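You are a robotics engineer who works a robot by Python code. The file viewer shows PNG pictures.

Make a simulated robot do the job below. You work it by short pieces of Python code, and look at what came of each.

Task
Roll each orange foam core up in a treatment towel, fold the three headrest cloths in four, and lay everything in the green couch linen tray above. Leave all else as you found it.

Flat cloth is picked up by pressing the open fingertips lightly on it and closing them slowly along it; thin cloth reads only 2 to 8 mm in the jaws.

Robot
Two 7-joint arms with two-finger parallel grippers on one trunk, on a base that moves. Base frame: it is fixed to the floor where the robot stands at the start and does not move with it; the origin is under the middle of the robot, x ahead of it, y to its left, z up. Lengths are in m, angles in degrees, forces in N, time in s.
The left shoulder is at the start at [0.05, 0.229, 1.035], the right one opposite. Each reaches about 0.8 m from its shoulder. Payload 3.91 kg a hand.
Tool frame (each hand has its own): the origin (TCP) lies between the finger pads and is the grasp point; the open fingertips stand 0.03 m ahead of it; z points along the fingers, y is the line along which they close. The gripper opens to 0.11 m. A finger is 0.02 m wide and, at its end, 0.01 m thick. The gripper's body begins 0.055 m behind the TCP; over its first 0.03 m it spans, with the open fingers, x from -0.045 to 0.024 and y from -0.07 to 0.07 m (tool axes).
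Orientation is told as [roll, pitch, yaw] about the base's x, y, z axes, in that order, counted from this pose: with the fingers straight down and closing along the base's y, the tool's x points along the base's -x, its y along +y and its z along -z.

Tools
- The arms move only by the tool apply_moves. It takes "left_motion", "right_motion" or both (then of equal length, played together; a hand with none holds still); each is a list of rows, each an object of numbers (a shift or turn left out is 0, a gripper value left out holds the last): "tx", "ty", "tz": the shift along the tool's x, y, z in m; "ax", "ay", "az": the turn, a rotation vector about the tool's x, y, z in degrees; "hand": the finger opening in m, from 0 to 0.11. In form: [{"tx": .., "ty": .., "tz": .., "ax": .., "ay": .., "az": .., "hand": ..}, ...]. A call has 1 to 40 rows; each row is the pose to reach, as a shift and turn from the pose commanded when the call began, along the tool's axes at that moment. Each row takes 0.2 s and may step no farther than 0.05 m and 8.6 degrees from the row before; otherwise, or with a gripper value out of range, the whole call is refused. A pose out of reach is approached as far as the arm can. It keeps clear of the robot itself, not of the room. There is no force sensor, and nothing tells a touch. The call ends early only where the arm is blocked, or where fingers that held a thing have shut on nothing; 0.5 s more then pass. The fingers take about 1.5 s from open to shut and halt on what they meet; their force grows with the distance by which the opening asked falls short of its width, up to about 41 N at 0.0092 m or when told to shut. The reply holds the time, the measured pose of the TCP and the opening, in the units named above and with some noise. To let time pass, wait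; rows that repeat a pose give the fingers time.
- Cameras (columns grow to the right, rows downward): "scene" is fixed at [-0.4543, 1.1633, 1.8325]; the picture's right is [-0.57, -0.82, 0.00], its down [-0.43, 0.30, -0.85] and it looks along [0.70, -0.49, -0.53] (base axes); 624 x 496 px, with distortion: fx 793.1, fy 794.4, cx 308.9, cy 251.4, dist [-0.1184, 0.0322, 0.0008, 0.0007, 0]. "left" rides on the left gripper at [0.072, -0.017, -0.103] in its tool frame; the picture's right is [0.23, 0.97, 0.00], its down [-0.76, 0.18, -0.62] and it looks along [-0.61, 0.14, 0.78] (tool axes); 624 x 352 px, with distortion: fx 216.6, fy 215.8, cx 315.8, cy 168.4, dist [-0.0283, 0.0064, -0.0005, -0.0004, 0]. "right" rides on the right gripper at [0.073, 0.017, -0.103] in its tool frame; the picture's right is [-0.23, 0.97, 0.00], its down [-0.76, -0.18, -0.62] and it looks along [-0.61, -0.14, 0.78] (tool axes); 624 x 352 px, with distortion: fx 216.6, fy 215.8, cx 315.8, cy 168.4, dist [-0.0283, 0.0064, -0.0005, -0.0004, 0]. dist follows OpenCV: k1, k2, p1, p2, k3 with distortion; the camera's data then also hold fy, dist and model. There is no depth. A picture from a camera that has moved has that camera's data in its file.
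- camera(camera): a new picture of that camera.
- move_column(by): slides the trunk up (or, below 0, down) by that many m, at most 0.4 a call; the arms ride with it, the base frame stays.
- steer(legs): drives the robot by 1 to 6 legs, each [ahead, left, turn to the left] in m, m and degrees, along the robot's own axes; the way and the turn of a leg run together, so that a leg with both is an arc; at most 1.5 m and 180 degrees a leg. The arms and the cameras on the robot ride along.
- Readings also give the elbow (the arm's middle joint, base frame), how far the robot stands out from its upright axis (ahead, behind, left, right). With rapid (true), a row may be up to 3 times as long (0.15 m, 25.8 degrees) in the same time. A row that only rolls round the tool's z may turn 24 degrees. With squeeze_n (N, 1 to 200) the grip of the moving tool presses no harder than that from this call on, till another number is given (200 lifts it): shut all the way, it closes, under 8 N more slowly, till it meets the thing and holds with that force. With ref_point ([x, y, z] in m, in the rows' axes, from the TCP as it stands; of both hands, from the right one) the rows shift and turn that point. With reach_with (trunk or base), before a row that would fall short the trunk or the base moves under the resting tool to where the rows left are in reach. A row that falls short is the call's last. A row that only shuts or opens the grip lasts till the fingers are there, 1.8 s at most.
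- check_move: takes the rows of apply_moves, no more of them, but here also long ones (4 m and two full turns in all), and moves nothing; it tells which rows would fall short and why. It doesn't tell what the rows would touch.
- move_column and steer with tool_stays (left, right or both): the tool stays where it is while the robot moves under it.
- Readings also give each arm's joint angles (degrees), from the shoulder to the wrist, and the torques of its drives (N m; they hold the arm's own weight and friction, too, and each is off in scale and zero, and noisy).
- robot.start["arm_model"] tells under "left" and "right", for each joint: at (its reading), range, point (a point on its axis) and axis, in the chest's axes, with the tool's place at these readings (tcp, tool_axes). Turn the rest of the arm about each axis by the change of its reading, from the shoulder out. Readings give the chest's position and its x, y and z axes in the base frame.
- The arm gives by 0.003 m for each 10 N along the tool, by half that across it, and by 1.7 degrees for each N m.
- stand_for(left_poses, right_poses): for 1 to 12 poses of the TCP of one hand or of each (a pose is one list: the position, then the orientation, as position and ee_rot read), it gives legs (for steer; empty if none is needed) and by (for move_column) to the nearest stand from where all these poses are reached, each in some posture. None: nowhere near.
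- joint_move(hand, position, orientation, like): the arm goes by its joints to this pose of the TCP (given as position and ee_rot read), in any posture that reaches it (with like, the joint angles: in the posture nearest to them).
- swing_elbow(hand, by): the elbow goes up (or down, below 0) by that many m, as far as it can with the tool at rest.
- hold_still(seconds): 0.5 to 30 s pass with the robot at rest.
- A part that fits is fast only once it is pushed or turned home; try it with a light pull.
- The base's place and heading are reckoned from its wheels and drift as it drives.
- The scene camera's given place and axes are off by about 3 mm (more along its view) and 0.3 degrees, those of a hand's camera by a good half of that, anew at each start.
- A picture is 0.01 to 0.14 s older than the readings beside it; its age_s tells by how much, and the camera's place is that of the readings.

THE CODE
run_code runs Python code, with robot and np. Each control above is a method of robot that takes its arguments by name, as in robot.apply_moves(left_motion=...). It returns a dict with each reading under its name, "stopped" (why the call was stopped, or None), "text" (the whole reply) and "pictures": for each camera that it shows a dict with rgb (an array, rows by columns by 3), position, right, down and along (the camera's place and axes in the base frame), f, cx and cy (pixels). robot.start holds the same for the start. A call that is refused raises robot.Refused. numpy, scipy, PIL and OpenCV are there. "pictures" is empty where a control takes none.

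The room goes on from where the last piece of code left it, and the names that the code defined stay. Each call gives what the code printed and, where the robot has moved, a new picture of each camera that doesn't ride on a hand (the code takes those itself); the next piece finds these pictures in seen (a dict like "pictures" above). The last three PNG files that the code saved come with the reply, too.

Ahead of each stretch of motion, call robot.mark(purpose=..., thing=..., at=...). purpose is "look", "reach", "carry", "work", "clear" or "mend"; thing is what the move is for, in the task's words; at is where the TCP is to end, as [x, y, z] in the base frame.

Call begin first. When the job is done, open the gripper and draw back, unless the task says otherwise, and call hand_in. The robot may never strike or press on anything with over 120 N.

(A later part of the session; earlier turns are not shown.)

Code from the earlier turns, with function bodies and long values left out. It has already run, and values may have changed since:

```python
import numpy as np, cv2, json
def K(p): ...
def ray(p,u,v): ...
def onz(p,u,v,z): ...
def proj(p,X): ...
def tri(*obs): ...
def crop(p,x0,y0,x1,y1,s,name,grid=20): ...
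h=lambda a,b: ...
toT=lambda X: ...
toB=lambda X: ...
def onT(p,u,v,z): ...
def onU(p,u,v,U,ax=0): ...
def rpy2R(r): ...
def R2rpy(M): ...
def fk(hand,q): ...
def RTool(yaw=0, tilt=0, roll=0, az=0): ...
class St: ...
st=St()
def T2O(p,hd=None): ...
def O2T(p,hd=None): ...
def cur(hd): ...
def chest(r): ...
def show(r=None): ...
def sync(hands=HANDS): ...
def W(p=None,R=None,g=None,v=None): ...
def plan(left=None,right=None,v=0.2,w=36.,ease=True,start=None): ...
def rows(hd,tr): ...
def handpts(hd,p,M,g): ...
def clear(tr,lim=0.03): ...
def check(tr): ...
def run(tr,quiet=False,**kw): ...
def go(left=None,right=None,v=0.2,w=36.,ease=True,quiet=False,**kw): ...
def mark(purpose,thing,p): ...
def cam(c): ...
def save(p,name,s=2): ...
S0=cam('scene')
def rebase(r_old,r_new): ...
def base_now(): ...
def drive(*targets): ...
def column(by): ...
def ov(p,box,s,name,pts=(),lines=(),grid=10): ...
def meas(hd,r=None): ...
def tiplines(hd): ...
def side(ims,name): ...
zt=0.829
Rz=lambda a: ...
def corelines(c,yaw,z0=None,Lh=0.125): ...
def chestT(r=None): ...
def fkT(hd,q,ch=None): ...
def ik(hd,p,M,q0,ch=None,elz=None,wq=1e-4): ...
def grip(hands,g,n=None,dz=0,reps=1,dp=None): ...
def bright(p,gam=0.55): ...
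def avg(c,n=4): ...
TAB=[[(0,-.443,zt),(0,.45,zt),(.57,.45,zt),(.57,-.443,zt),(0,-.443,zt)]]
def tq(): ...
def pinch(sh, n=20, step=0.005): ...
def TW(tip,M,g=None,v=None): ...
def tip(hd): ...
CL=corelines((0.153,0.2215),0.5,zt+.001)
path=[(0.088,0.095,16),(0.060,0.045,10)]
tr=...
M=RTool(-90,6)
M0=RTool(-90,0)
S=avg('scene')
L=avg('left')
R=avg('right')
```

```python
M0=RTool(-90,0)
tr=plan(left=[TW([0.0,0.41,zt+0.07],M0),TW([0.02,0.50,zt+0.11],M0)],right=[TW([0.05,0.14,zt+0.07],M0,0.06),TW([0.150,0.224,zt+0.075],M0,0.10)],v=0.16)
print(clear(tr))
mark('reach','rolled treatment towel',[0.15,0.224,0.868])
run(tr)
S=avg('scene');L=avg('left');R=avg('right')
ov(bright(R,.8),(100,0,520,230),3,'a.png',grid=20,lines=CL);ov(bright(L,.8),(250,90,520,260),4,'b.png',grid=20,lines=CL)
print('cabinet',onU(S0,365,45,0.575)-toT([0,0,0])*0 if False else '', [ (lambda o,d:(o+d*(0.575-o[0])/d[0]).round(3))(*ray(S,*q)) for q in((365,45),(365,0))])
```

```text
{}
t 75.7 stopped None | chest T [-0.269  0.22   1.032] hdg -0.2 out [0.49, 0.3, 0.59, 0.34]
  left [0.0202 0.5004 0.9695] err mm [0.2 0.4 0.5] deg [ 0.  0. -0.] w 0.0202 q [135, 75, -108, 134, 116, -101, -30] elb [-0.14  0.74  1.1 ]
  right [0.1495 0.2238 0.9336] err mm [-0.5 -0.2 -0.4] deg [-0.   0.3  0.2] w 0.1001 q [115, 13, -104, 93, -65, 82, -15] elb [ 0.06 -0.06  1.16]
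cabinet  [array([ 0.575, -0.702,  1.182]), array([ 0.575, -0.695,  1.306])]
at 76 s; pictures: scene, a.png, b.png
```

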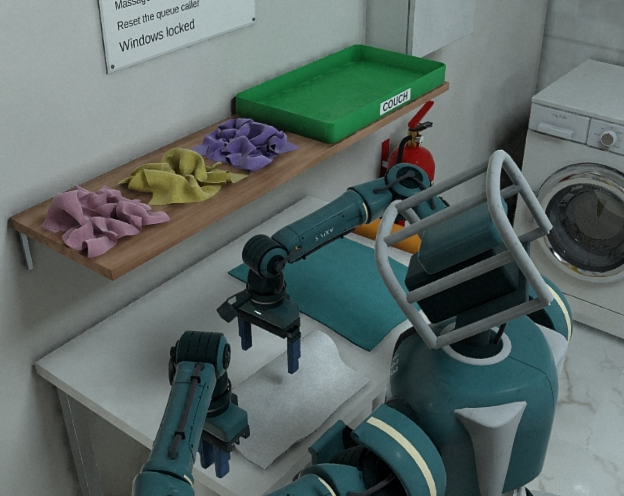

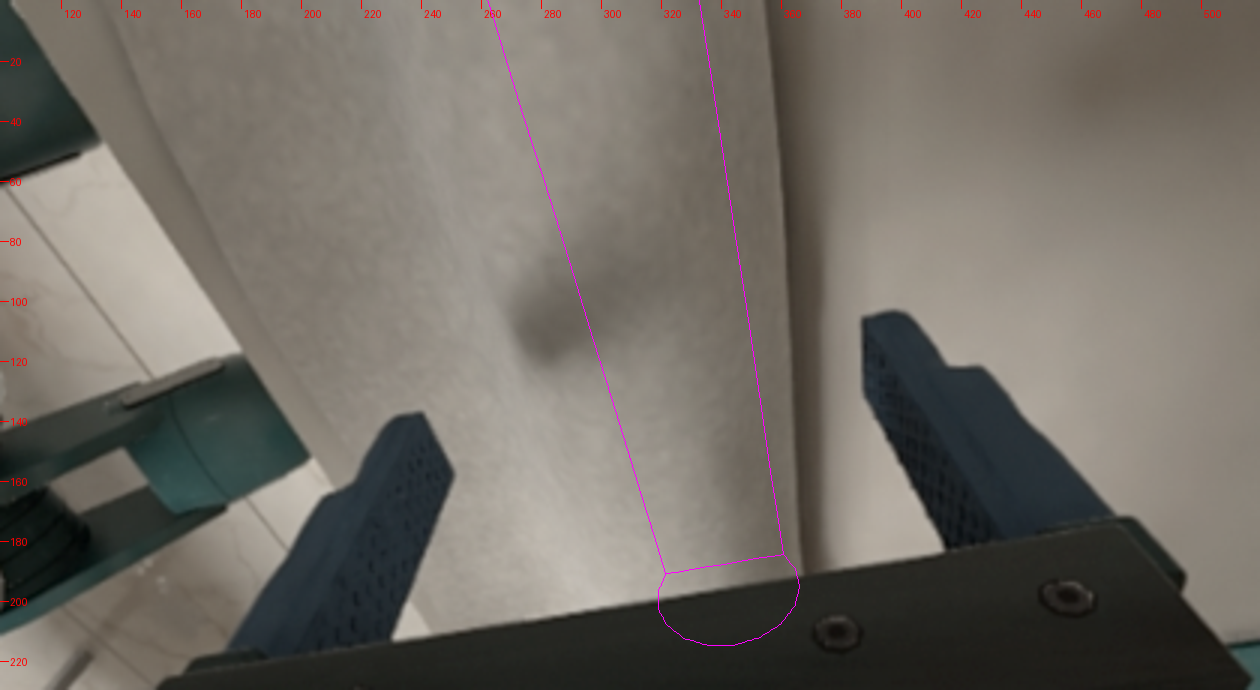

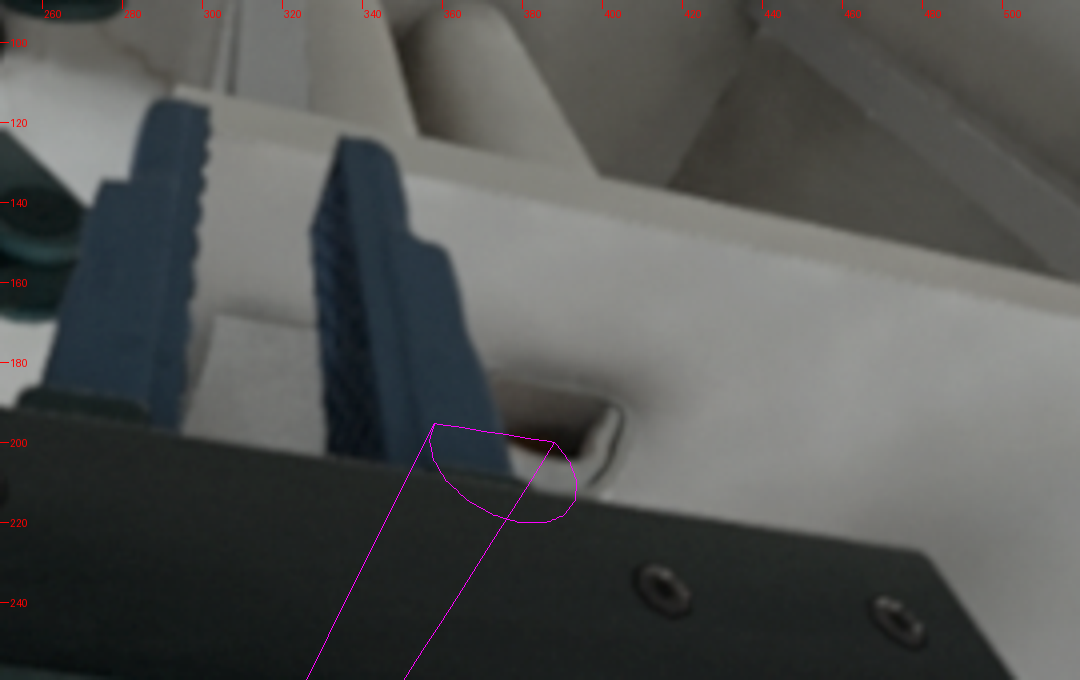

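```python
print([onz(R,*q,zt+0.02) for q in((355,0),(361,90),(366,190))])
M0=RTool(-90,0)
go(right=[TW([0.154,0.224,zt+0.03],M0),TW([0.154,0.224,zt+0.008],M0,v=0.05)],v=0.12,quiet=True)
p=cur('right')[0]
run({'right':[(p,M0,0.0)]},squeeze_n=8)
robot.hold_still(seconds=0.5) if False else None
R=avg('right');S=avg('scene')
side([ov(bright(R,.8),(180,0,450,210),2,'a.png',grid=20),ov(S,(200,310,390,480),3,'a.png',grid=20)],'a.png')
```

```text
[array([0.1923, 0.2893, 0.849 ]), array([0.19  , 0.2261, 0.849 ]), array([0.1843, 0.1042, 0.849 ])]
t 79.9 stopped None | chest T [-0.269  0.22   1.032] hdg -0.2 out [0.48, 0.3, 0.59, 0.34]
  left [0.0202 0.4998 0.9696] err mm [ 0.2 -0.2  0.6] deg [ 0.1  0.  -0. ] w 0.0202 q [135, 75, -108, 134, 116, -101, -30] elb [-0.14  0.74  1.1 ]
  right [0.1535 0.223  0.8668] err mm [-0.5 -1.  -0.2] deg [0.3 0.1 0.3] w 0.067 q [109, 12, -108, 95, -72, 75, -14] elb [ 0.07 -0.06  1.12]
at 80 s; pictures: scene, a.png
```

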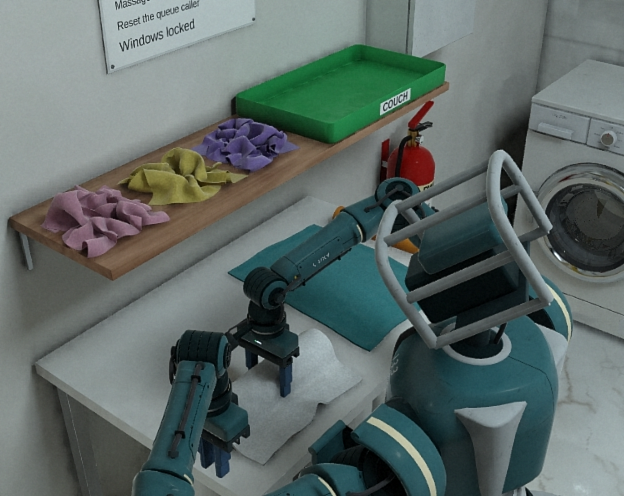

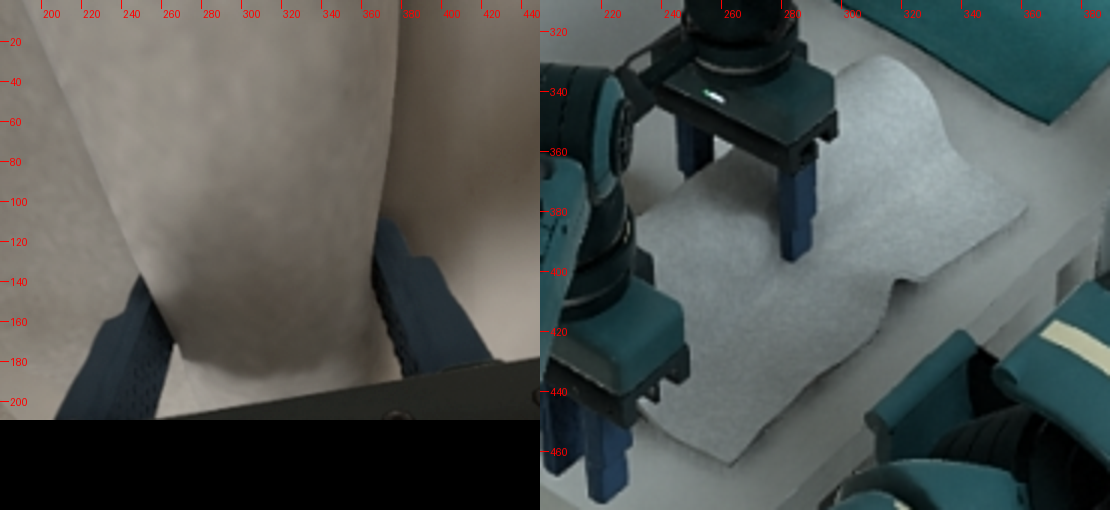

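```python
mark('carry','rolled treatment towel',[0.14,0.224,0.99])
go(right=[TW([0.154,0.224,zt+0.02],M0,v=0.025),TW([0.14,0.224,zt+0.125],M0)],v=0.1,squeeze_n=10)
R=avg('right');S=avg('scene');L=avg('left')
side([ov(bright(R,.8),(180,0,450,210),2,'a.png',grid=20),ov(S,(180,270,390,480),3,'a.png',grid=20)],'a.png')
```

```text
t 82.2 stopped None | chest T [-0.269  0.22   1.032] hdg -0.2 out [0.47, 0.3, 0.59, 0.34]
  left [0.0203 0.4999 0.9696] err mm [ 0.3 -0.1  0.6] deg [0.1 0.1 0. ] w 0.0202 q [135, 75, -108, 134, 116, -100, -30] elb [-0.14  0.74  1.1 ]
  right [0.1403 0.2231 0.984 ] err mm [ 0.3 -0.9  0. ] deg [0.3 0.1 0.2] w 0.0659 q [119, 14, -100, 92, -61, 86, -15] elb [ 0.05 -0.06  1.18]
at 82 s; pictures: scene, a.png
```

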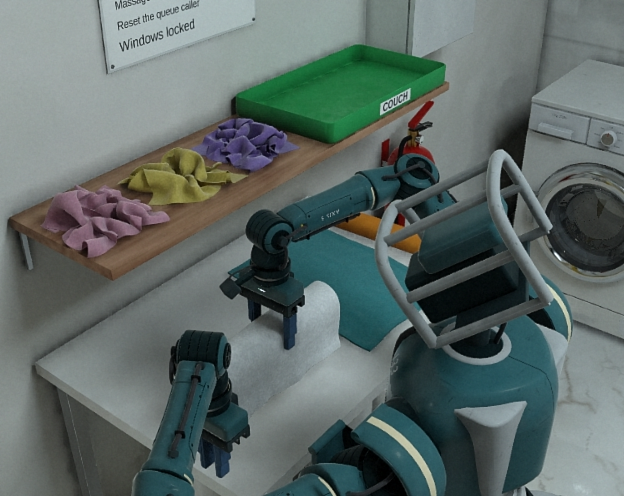

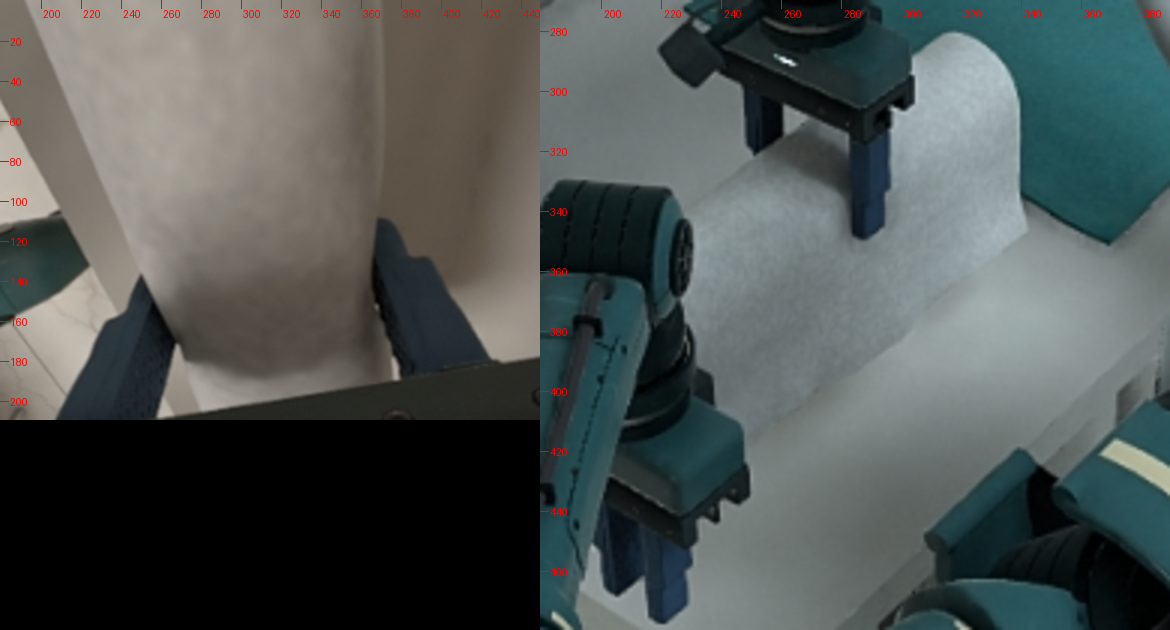

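```python
mark('carry','rolled treatment towel',[0.075,-0.03,1.23])
column(0.245)
drive((-0.28,-0.24,30))
S=avg('scene');R=avg('right');L=avg('left')
TRAY=[[(.30,-.17,1.197),(.572,-.17,1.197),(.572,-.66,1.197),(.30,-.66,1.197),(.30,-.17,1.197)],[(.30,-.17,1.152),(.30,-.66,1.152)],[(.292,.432,1.15),(.292,-.66,1.15)]]
ov(R,(0,0,624,352),2,'a.png',grid=50,lines=TAB+TRAY);ov(L,(0,0,624,352),2,'b.png',grid=50,lines=TAB+TRAY)
ov(S,(200,20,520,330),4,'c.png',grid=20,lines=TRAY+tiplines('right'));
```

```text
t 86.0 stopped None | chest T [-0.268  0.22   1.277] hdg -0.2 out [0.47, 0.3, 0.59, 0.34]
  left [0.0204 0.5    1.2136] err mm [ 0.3 -0.1  0.6] deg [ 0.1  0.  -0. ] w 0.0202 q [136, 75, -109, 134, 116, -100, -30] elb [-0.14  0.74  1.34]
  right [0.14   0.2232 1.2282] err mm [ 0.3 -0.9  0. ] deg [0.3 0.2 0.3] w 0.0659 q [120, 14, -101, 92, -61, 86, -16] elb [ 0.05 -0.06  1.42]
legs [[-0.131, -0.447, 30.174]] time_s: 117.3
t 117.3 stopped None | chest T [-0.285 -0.239  1.277] hdg 29.7 out [0.47, 0.3, 0.59, 0.34]
  left [-0.1739  0.1474  1.2145] err mm [0.3 0.1 0.6] deg [0.1 0.  0.1] w 0.0202 q [136, 75, -109, 134, 116, -100, -30] elb [-0.44  0.28  1.34]
  right [ 0.0675 -0.0312  1.2284] err mm [ 0.7 -0.7  0. ] deg [0.2 0.3 0.3] w 0.0659 q [120, 14, -101, 92, -61, 86, -16] elb [ 0.13 -0.33  1.43]
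at 118 s; pictures: scene, a.png, b.png, c.png
```

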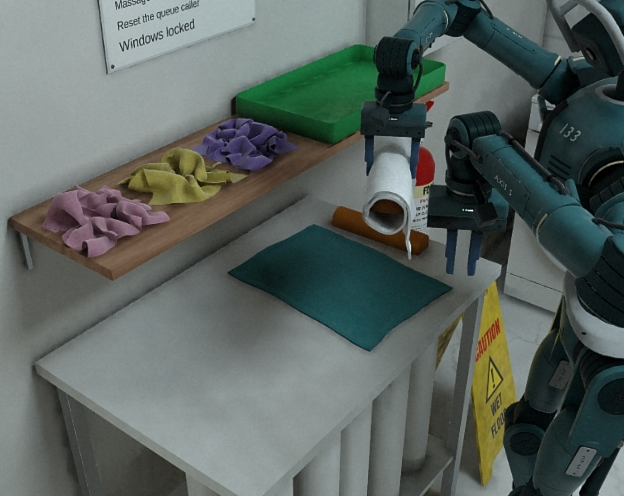

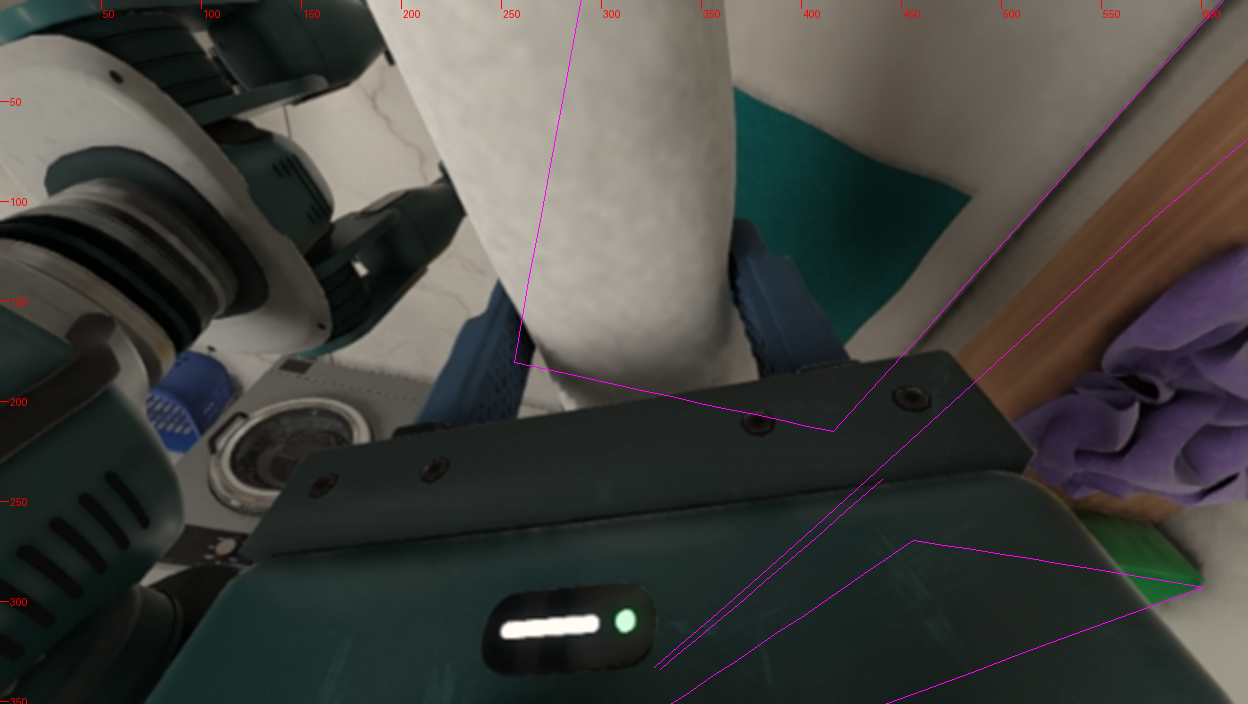

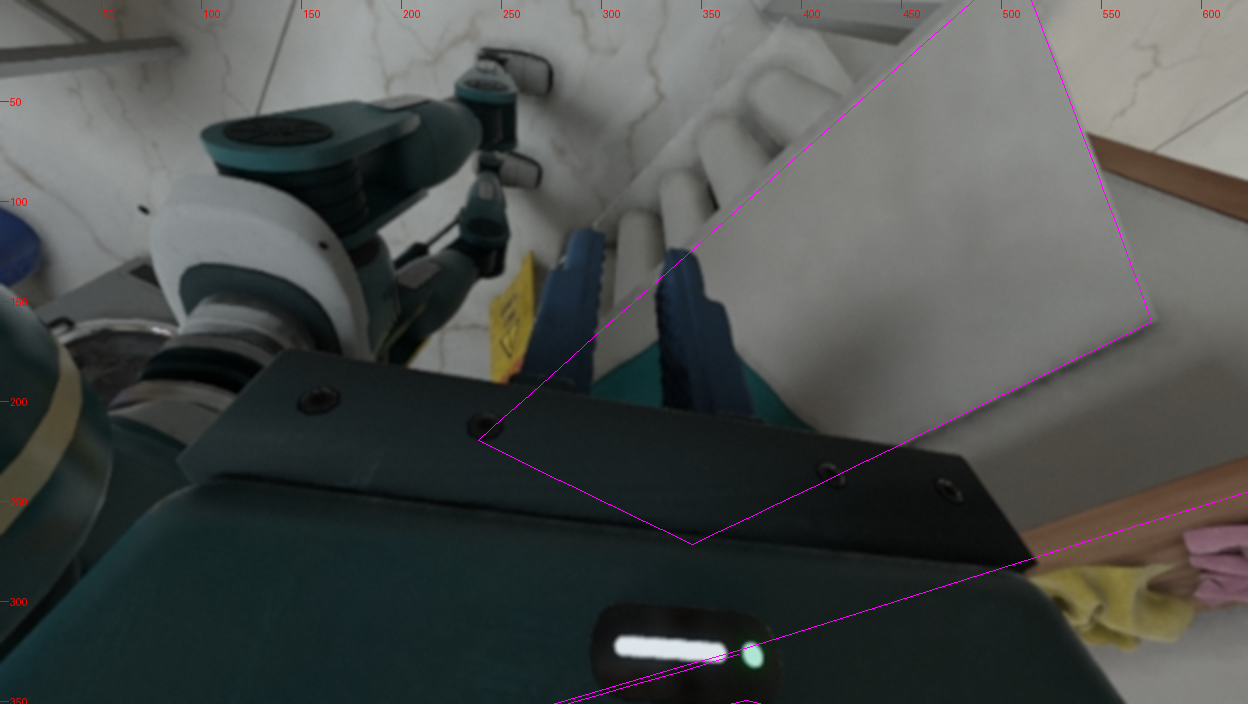

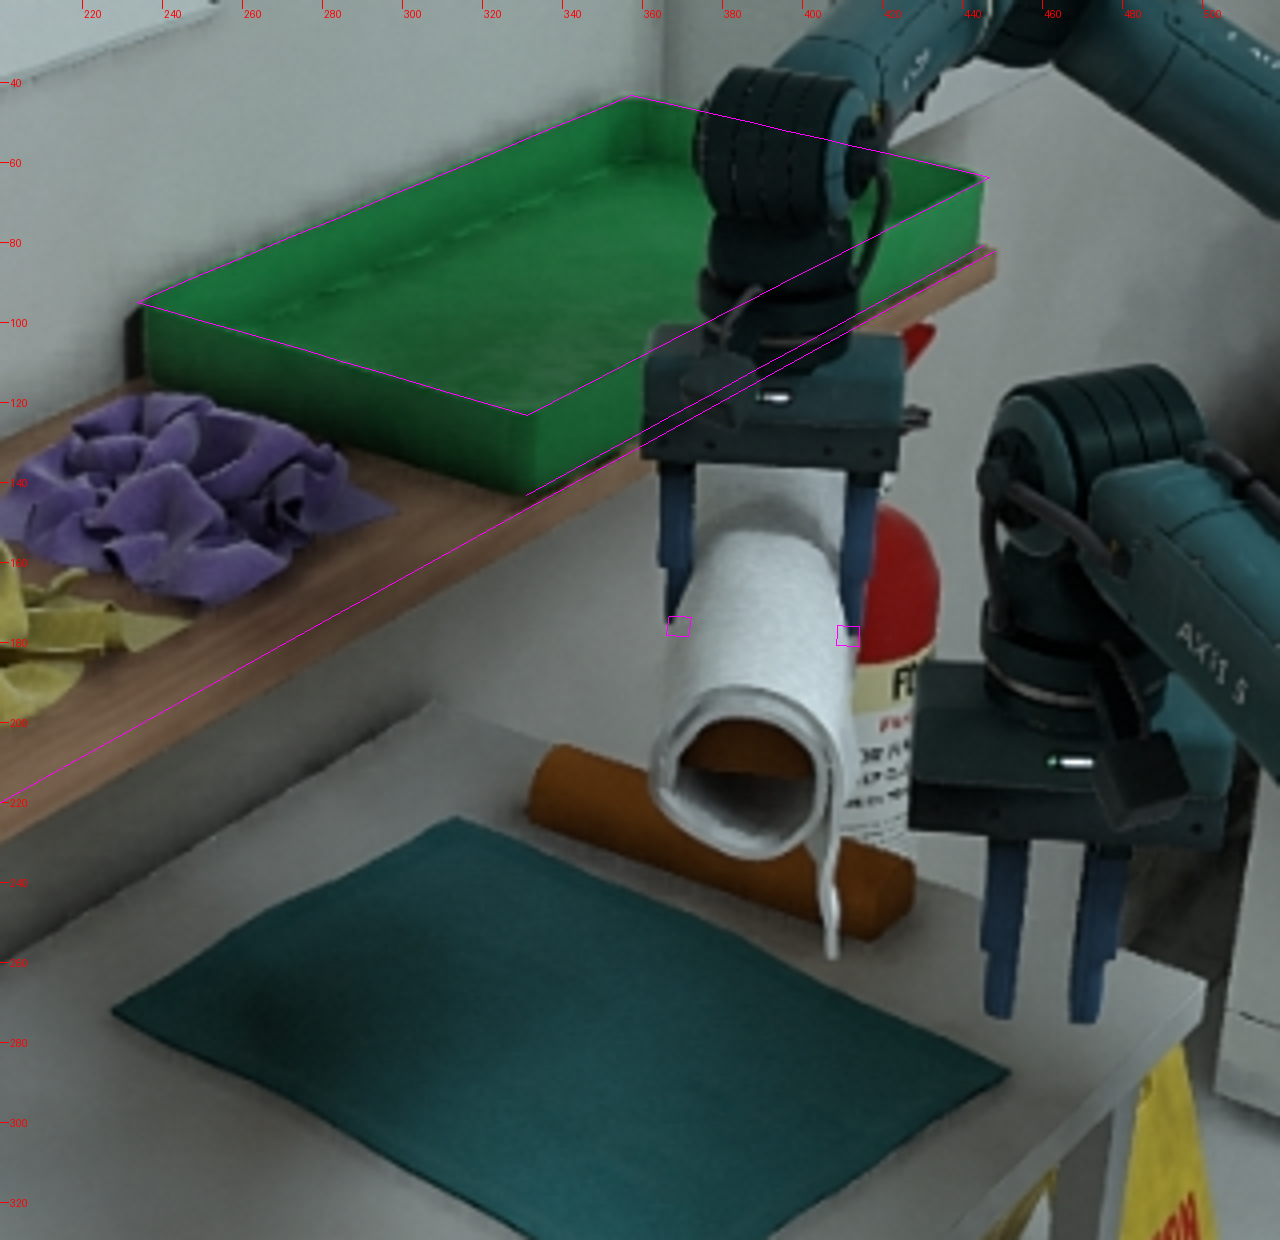

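```python
tr=plan(right=[TW([0.08,-0.17,1.225],RTool(-130,0)),TW([0.10,-0.33,1.235],RTool(-200,3)),TW([0.20,-0.49,1.228],RTool(-270,12))],w=41)
check(tr)
mark('carry','rolled treatment towel',tr['right'][-1][0])
run(tr)
S=avg('scene');R=avg('right')
ov(R,(0,0,624,352),2,'a.png',grid=50,lines=TAB+TRAY)
ov(S,(300,0,560,200),4,'c.png',grid=20,lines=TRAY+tiplines('right'));
```

```text
rows 27 clear {}
right hand would fall short: row 23, 24, 25, 26, 27 (row 23: joint 1, 6 at its end (1 is at the shoulder); short by 0.006 m and 66.0 degrees; another posture of the arm reaches the last pose; with reach_with the robot looks for a place from which the rows are in reach)
!! time_s: 123.2
left_position: [0.2246, 0.4108, 1.2142]
left_ee_rot: [0.0, 0.1, -42.6]
left_grip_width: 0.0202
left_joint angles: [135.9, 75.2, -109.3, 134.2, 115.7, -100.3, -30.4]
left_joint torques: [6.65, -6.51, 4.39, -2.73, -0.1, -0.05, -0.05]
left_elbow: [-0.066, 0.4549, 1.3427]
right_position: [0.7049, -0.0369, 1.2595]
right_ee_rot: [-7.9, 2.5, 136.6]
right_grip_width: 0.068
right_joint angles: [152.6, 89.3, -113.8, 128.0, -71.4, 115.3, 132.3]
right_joint torques: [4.99, -9.58, 4.6, -1.17, -0.25, -0.12, -0.07]
right_elbow: [0.675, -0.308, 1.2932]
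right hand out of reach, approached as far as the arm can: row 23 (row 23: joint 1, 6 at its end (1 is at the shoulder); short by 0.005 m and 1.0 degrees)
right joints allow a turn about the tool's z of: [40.0, -300.0]
trunk travel left (down, up): [-0.497, 0.006]
robot x, y, heading: [0.2371, 0.0106, 47.3]
stands out: [0.34, 0.3, 0.59, 0.6]
chest position: [0.2348, 0.009, 1.2774]
chest axes: [[0.6799, 0.7333, 0.0], [-0.7333, 0.6799, 0.0002], [0.0002, -0.0001, 1.0]]
t 123.2 stopped None | chest T [-0.285 -0.239  1.277] hdg 29.7 out [0.34, 0.3, 0.59, 0.6]
  left [-0.1738  0.1469  1.2147] err mm [ 0.4 -0.5  0.8] deg [0.1 0.  0.1] w 0.0202 q [136, 75, -109, 134, 116, -100, -30] elb [-0.44  0.28  1.34]
  right [ 0.1457 -0.4236  1.2615] err mm [-48.1  66.4   4.2] deg [-3.5  3.4 29. ] w 0.068 q [153, 89, -114, 128, -71, 115, 132] elb [ 0.04 -0.67  1.29]
Traceback (most recent call last):
  File "code47", line 5, in <module>
    run(tr)
    ~~~^^^^
  File "code7", line 99, in run
    print('!!',r['text']); show(); sync(tuple(tr)); raise RuntimeError('stopped')
                                                    ^^^^^^^^^^^^^^^^^^^^^^^^^^^^^
RuntimeError: stopped
at 123 s; pictures: scene
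```

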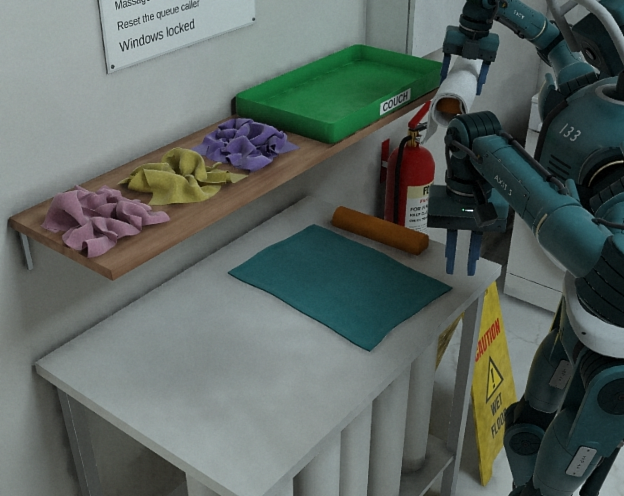

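```python
def check(tr):
    print('rows',len(next(iter(tr.values()))),'clear',clear(tr))
    N=len(next(iter(tr.values()))); idx=list(range(N)) if N<=40 else np.linspace(0,N-1,40).round().astype(int)
    r=robot.check_move(**{hd+'_motion':rows(hd,[x[i] for i in idx]) for hd,x in tr.items()}); print(r['text'])
    return 'fall short' not in r['text']
def crun(tr,**kw):
    if not check(tr): raise RuntimeError('not in reach')
    return run(tr,**kw)
print(tip('right'),R2rpy(cur('right')[1]))
for ln in (15,20,25):
    tr=plan(right=[TW([0.225,-0.44,1.228],RTool(-258,ln)),TW([0.25,-0.49,1.228],RTool(-270,ln)),TW([0.40,-0.492,1.222],RTool(-270,ln)),TW([0.50,-0.492,1.165],RTool(-270,15))],w=41)
    check(tr)
S=avg('scene');R=avg('right')
side([ov(R,(100,0,624,352),2,'a.png',grid=50,lines=TAB+TRAY),ov(S,(400,20,520,170),4,'a.png',grid=20)],'a.png')
```

```text
[ 0.1499 -0.4227  1.2318] [ -7.9   2.5 119.1]
rows 12 clear {('right', 'tip', 'trayF'): (0.028, 5), ('right', 'tip', 'shelf'): (0.0114, 11)}
every row is in reach
rows 12 clear {('right', 'tip', 'trayF'): (0.0287, 5), ('right', 'tip', 'shelf'): (0.0114, 11)}
every row is in reach
rows 13 clear {('right', 'tip', 'trayF'): (0.0255, 6), ('right', 'tip', 'shelf'): (0.0114, 12)}
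every row is in reach
at 124 s; pictures: scene, a.png
```

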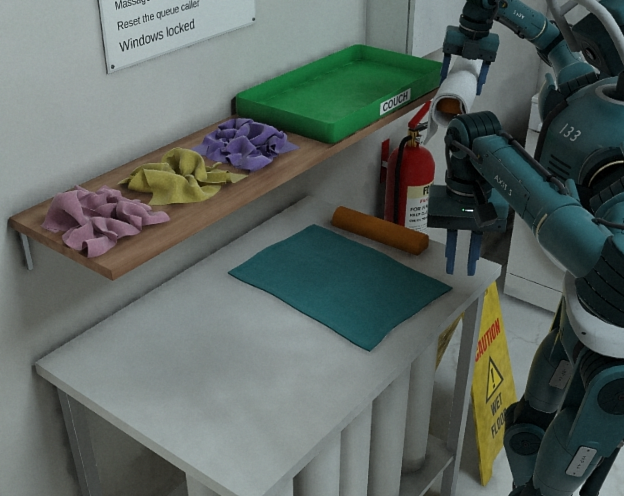

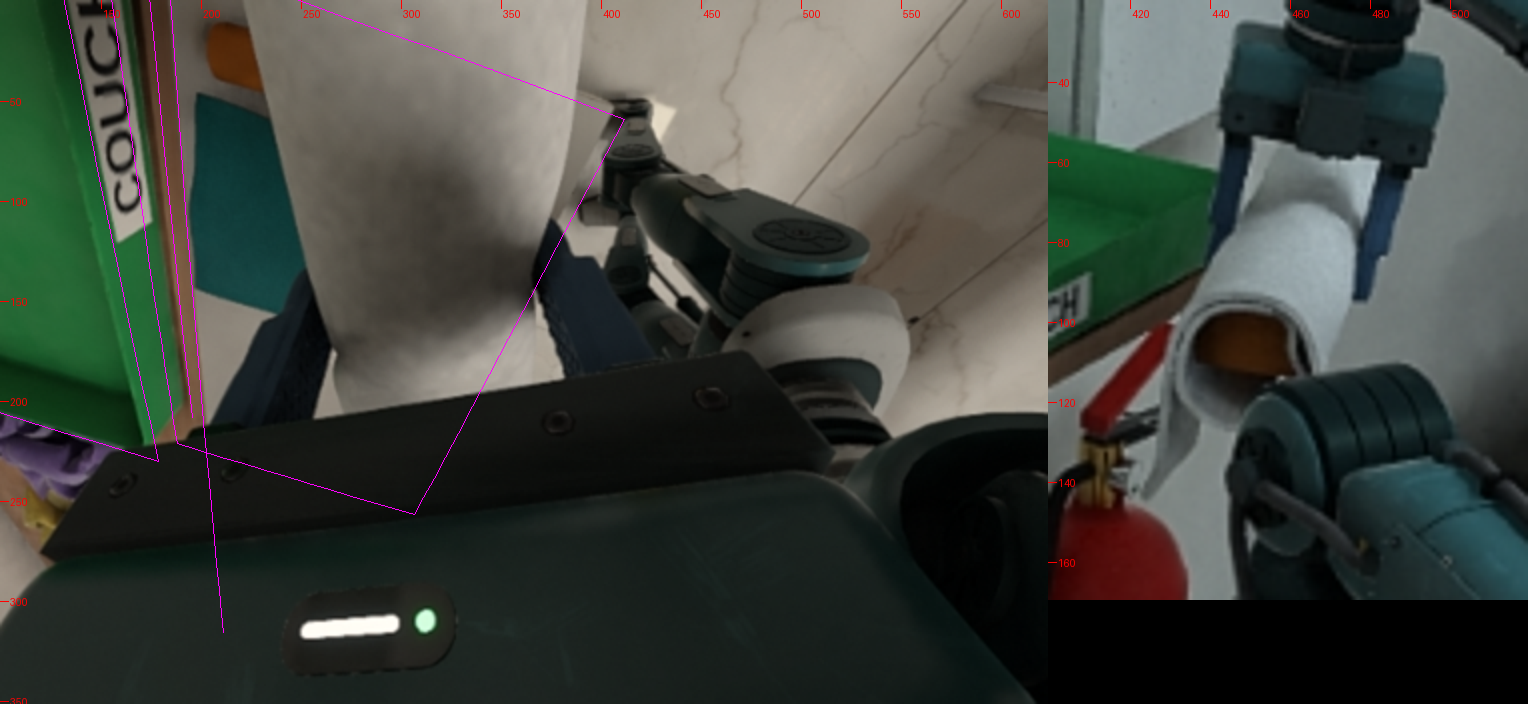

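```python
ov(bright(R,.8),(100,0,240,260),4,'a.png',grid=10,lines=TAB+TRAY)
L=avg('left')
i1=ov(S,(430,60,500,110),8,'b.png',lines=tiplines('right')); i2=ov(S,(435,240,490,290),8,'b.png',lines=tiplines('left')); side([i1,i2],'b.png')
print('L table fl corner',onz(L,*h(1154,320),zt-.001),'left edge',onz(L,*h(1037,0),zt-.001),'front',onz(L,*h(953,0),zt-.001),onz(L,*h(608,305),zt-.001))
```

```text
L table fl corner [0.5717 0.4538 0.828 ] left edge [0.043  0.4543 0.828 ] front [-0.0128  0.401   0.828 ] [-0.021  -0.0645  0.828 ]
at 124 s; pictures: a.png, b.png
```

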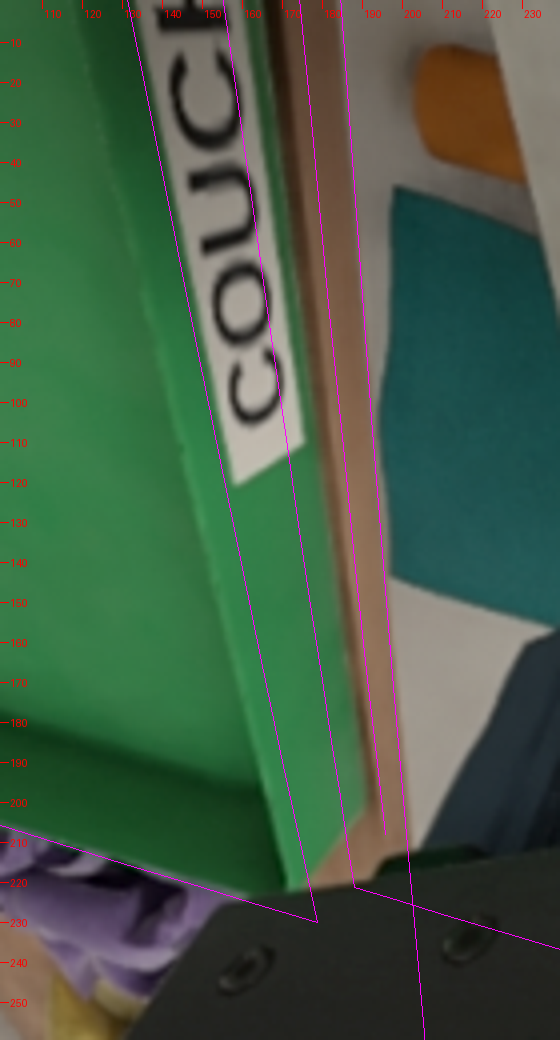

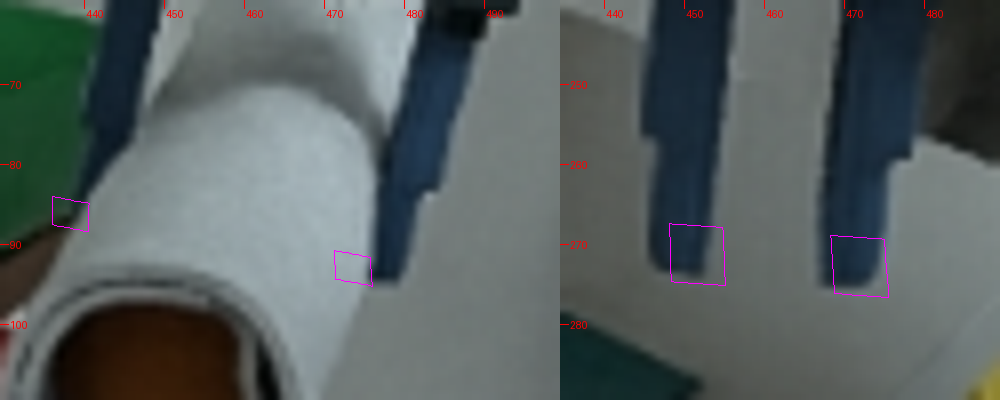

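```python
st.off['right']=st.off['right']+[-0.011,0,0]
tr=plan(right=[TW([0.215,-0.44,1.228],RTool(-258,18)),TW([0.25,-0.488,1.228],RTool(-270,18)),TW([0.385,-0.490,1.222],RTool(-270,16),v=0.12),TW([0.485,-0.490,1.186],RTool(-270,14),v=0.1)],w=41,v=0.15)
mark('carry','rolled treatment towel',[0.495,-0.49,1.203])
crun(tr)
S=avg('scene');R=avg('right')
ov(R,(0,0,624,352),2,'a.png',grid=50,lines=TRAY)
ov(S,(280,0,480,150),6,'c.png',grid=20,lines=TRAY+tiplines('right'));
```

```text
rows 17 clear {('right', 'tip', 'trayF'): (0.0264, 7)}
every row is in reach
t 127.9 stopped None | chest T [-0.285 -0.24   1.278] hdg 29.7 out [0.6, 0.3, 0.59, 0.67]
  left [-0.1738  0.1469  1.2148] err mm [ 0.4 -0.5  0.9] deg [0.1 0.  0.1] w 0.0202 q [136, 75, -109, 134, 116, -100, -30] elb [-0.44  0.28  1.34]
  right [ 0.4768 -0.4902  1.2131] err mm [-1.  -0.2 -2. ] deg [ 0.  -0.3  0.1] w 0.0677 q [115, 54, -117, 38, -79, 83, 101] elb [ 0.15 -0.53  1.35]
at 128 s; pictures: scene, a.png, c.png
```

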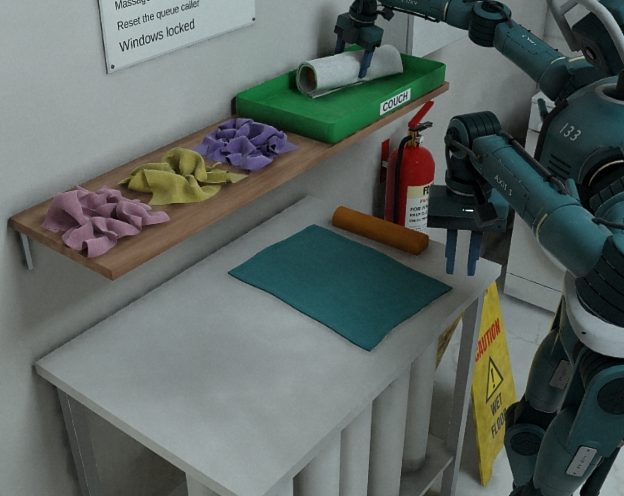

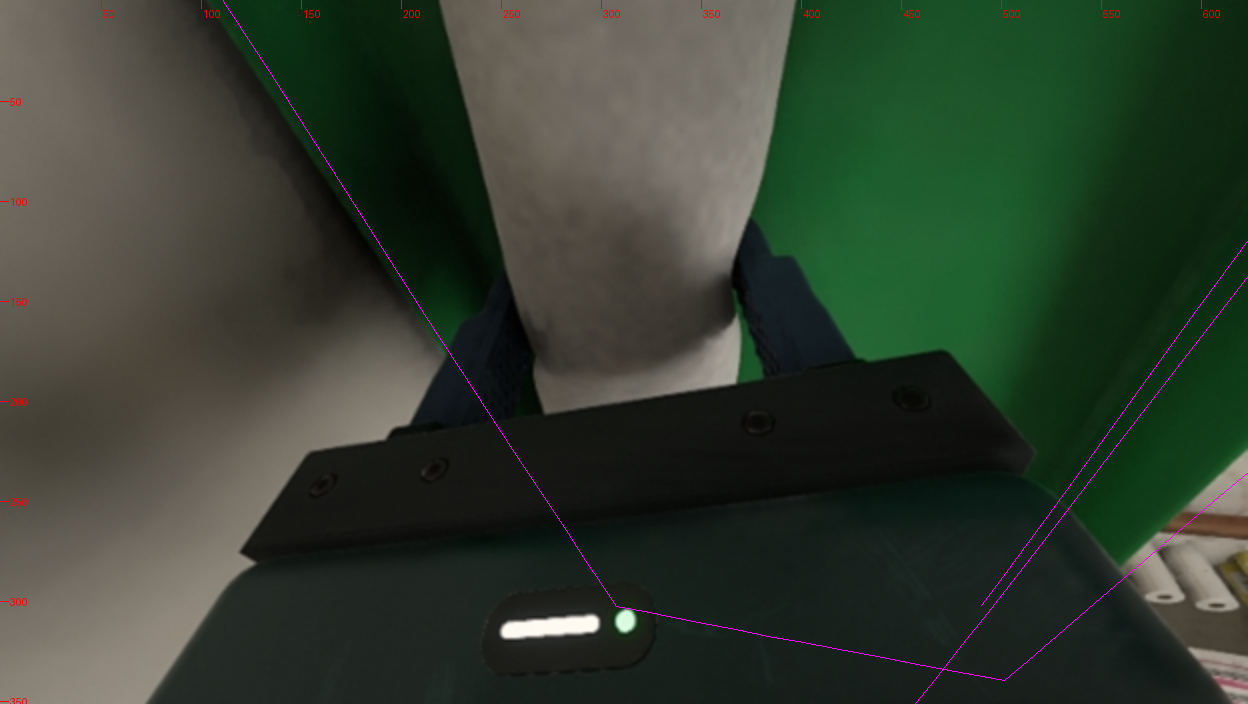

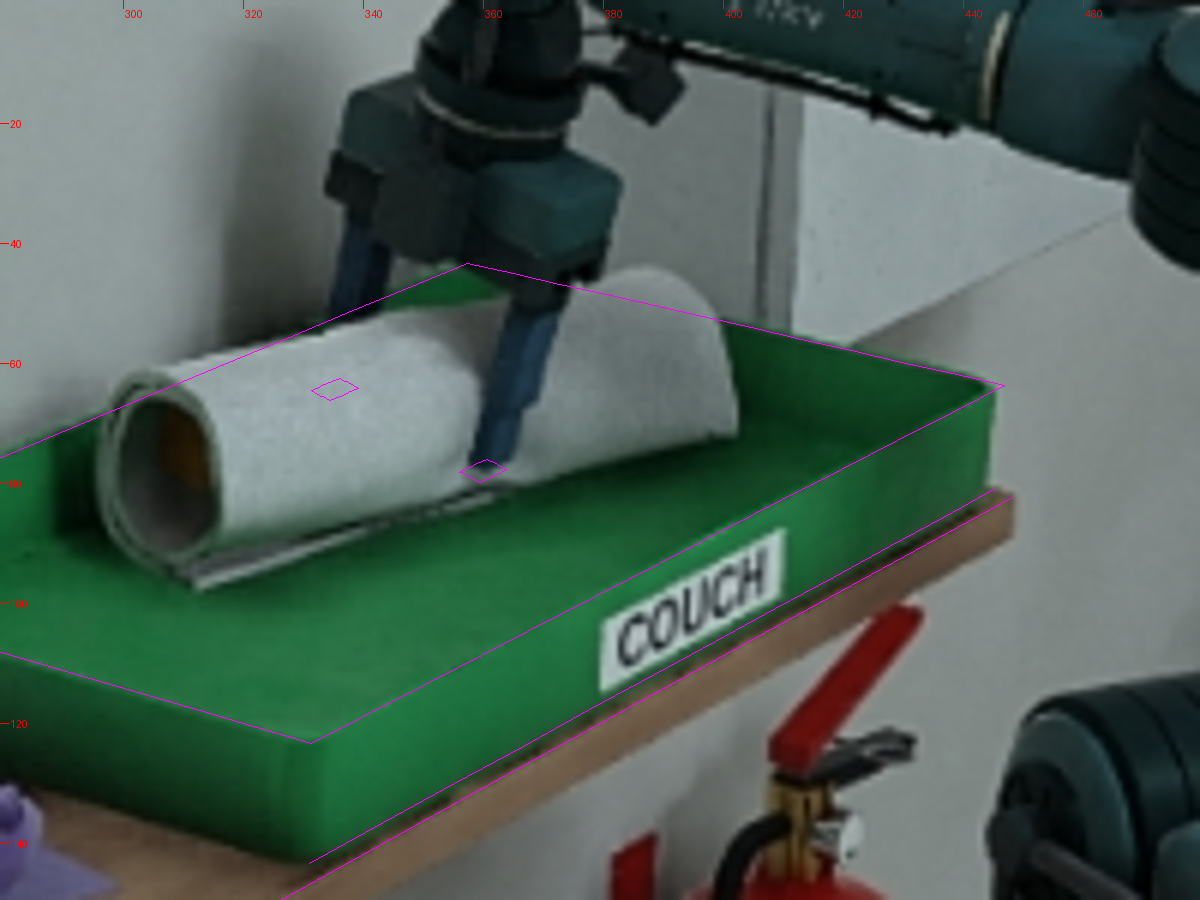

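```python
go(right=[TW([0.498,-0.488,1.174],RTool(-270,12))],v=0.04)
S=avg('scene');R=avg('right')
ov(R,(100,0,520,240),2,'a.png',grid=50,lines=TRAY)
ov(S,(280,20,450,130),7,'c.png',grid=20,lines=tiplines('right'));
```

```text
t 129.3 stopped None | chest T [-0.285 -0.24   1.278] hdg 29.7 out [0.61, 0.3, 0.59, 0.68]
  left [-0.1738  0.147   1.2147] err mm [ 0.3 -0.4  0.8] deg [0.1 0.  0.1] w 0.0202 q [136, 75, -109, 134, 116, -100, -30] elb [-0.44  0.28  1.34]
  right [ 0.491  -0.4879  1.2024] err mm [-0.8  0.1 -0.9] deg [-0.3 -0.  -0. ] w 0.0677 q [107, 44, -115, 18, -75, 86, 92] elb [ 0.17 -0.48  1.34]
at 129 s; pictures: scene, a.png, c.png
```

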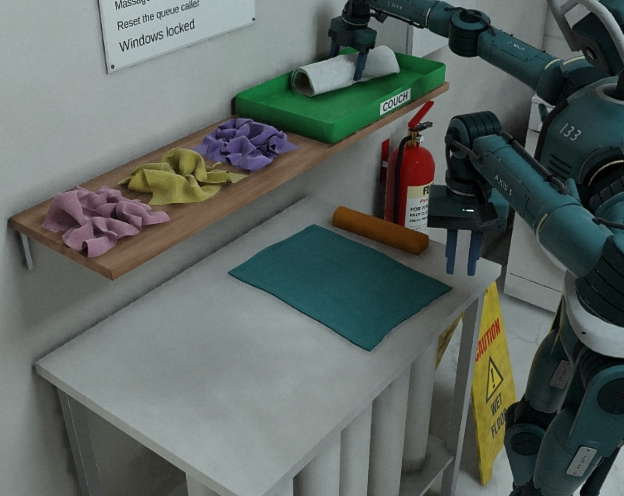

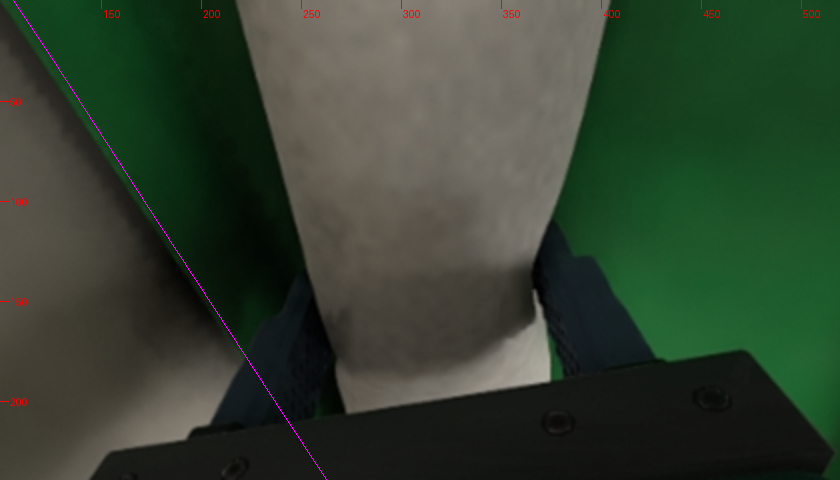

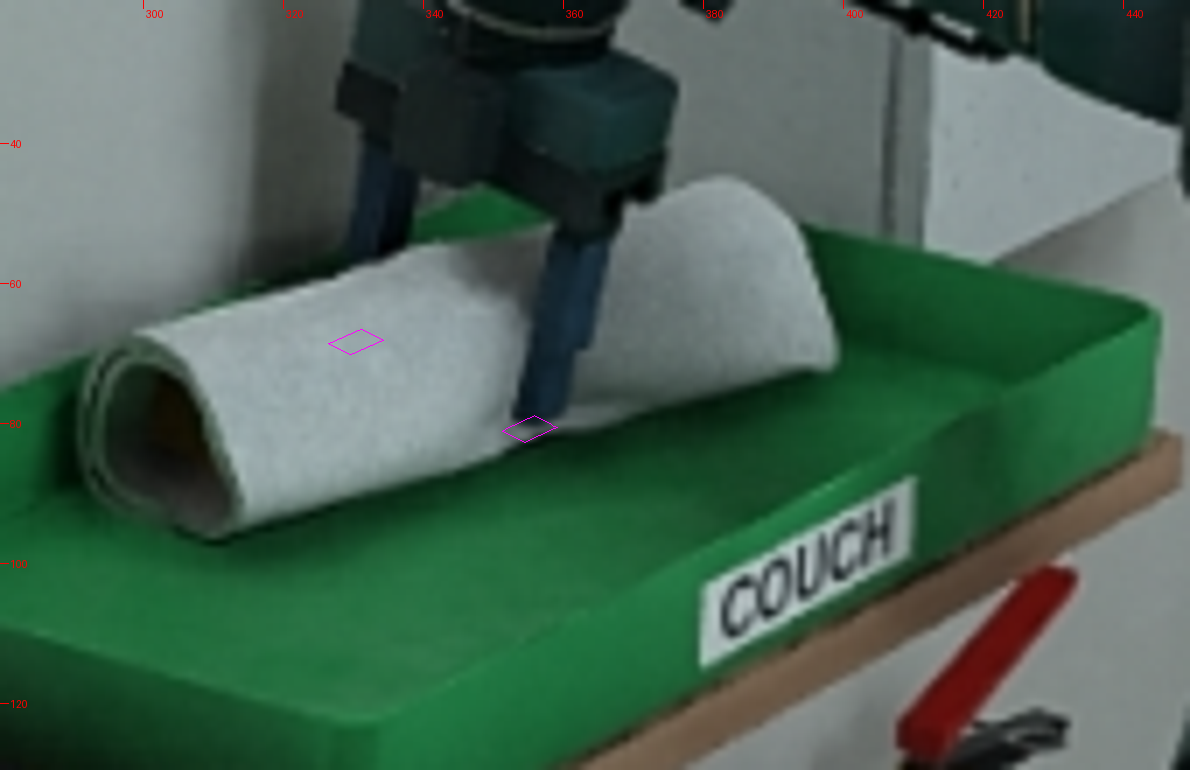

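```python
CLt=corelines((0.498,-0.49),0,1.158,0.15)
ov(bright(S,.8),(280,20,450,130),7,'c.png',grid=20,lines=CLt+TRAY)
ov(bright(R,.7),(100,0,520,240),2,'a.png',grid=50,lines=CLt);
```

```text
at 129 s; pictures: c.png, a.png
```

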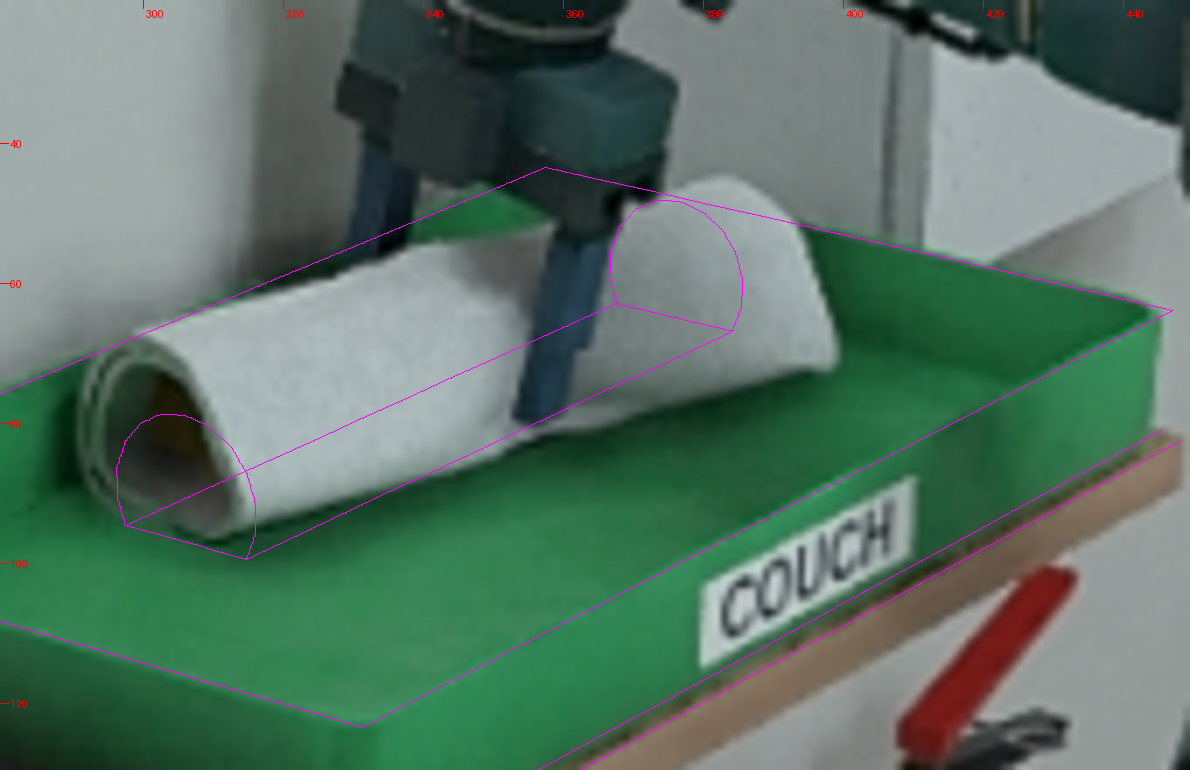

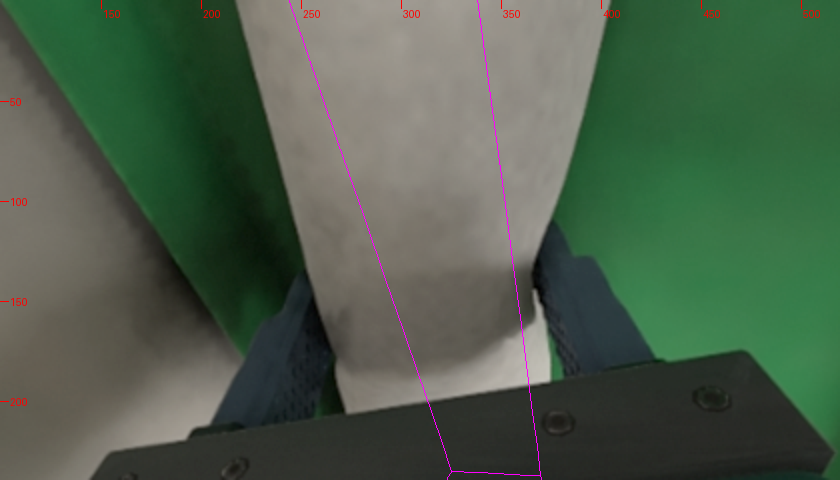

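```python
Mq=Rz(8)@RTool(-270,12)
go(right=[TW([0.497,-0.488,1.170],Mq)],v=0.02,w=15,quiet=True)
mark('clear','rolled treatment towel',[0.40,-0.47,1.30])
p=cur('right')[0]
run({'right':[(p+[0,0,0.001],Mq,0.09)]},quiet=True)
go(right=[W(p-Mq[:,2]*0.07,v=0.1),TW([0.42,-0.47,1.27],RTool(-265,14))])
S=avg('scene');R=avg('right')
ov(R,(0,0,624,352),2,'a.png',grid=50,lines=TRAY)
ov(bright(S,.8),(280,20,450,130),7,'c.png',grid=20);
```

```text
t 133.6 stopped None | chest T [-0.285 -0.239  1.277] hdg 29.7 out [0.56, 0.3, 0.59, 0.63]
  left [-0.1739  0.1471  1.2147] err mm [ 0.3 -0.2  0.8] deg [0.  0.1 0.1] w 0.0202 q [136, 75, -109, 134, 116, -100, -30] elb [-0.44  0.28  1.34]
  right [ 0.4124 -0.4701  1.2981] err mm [-0.3 -0.1 -1. ] deg [-0.1 -0.2 -0. ] w 0.0904 q [124, 62, -103, 59, -92, 100, 109] elb [ 0.12 -0.57  1.36]
at 134 s; pictures: scene, a.png, c.png
```

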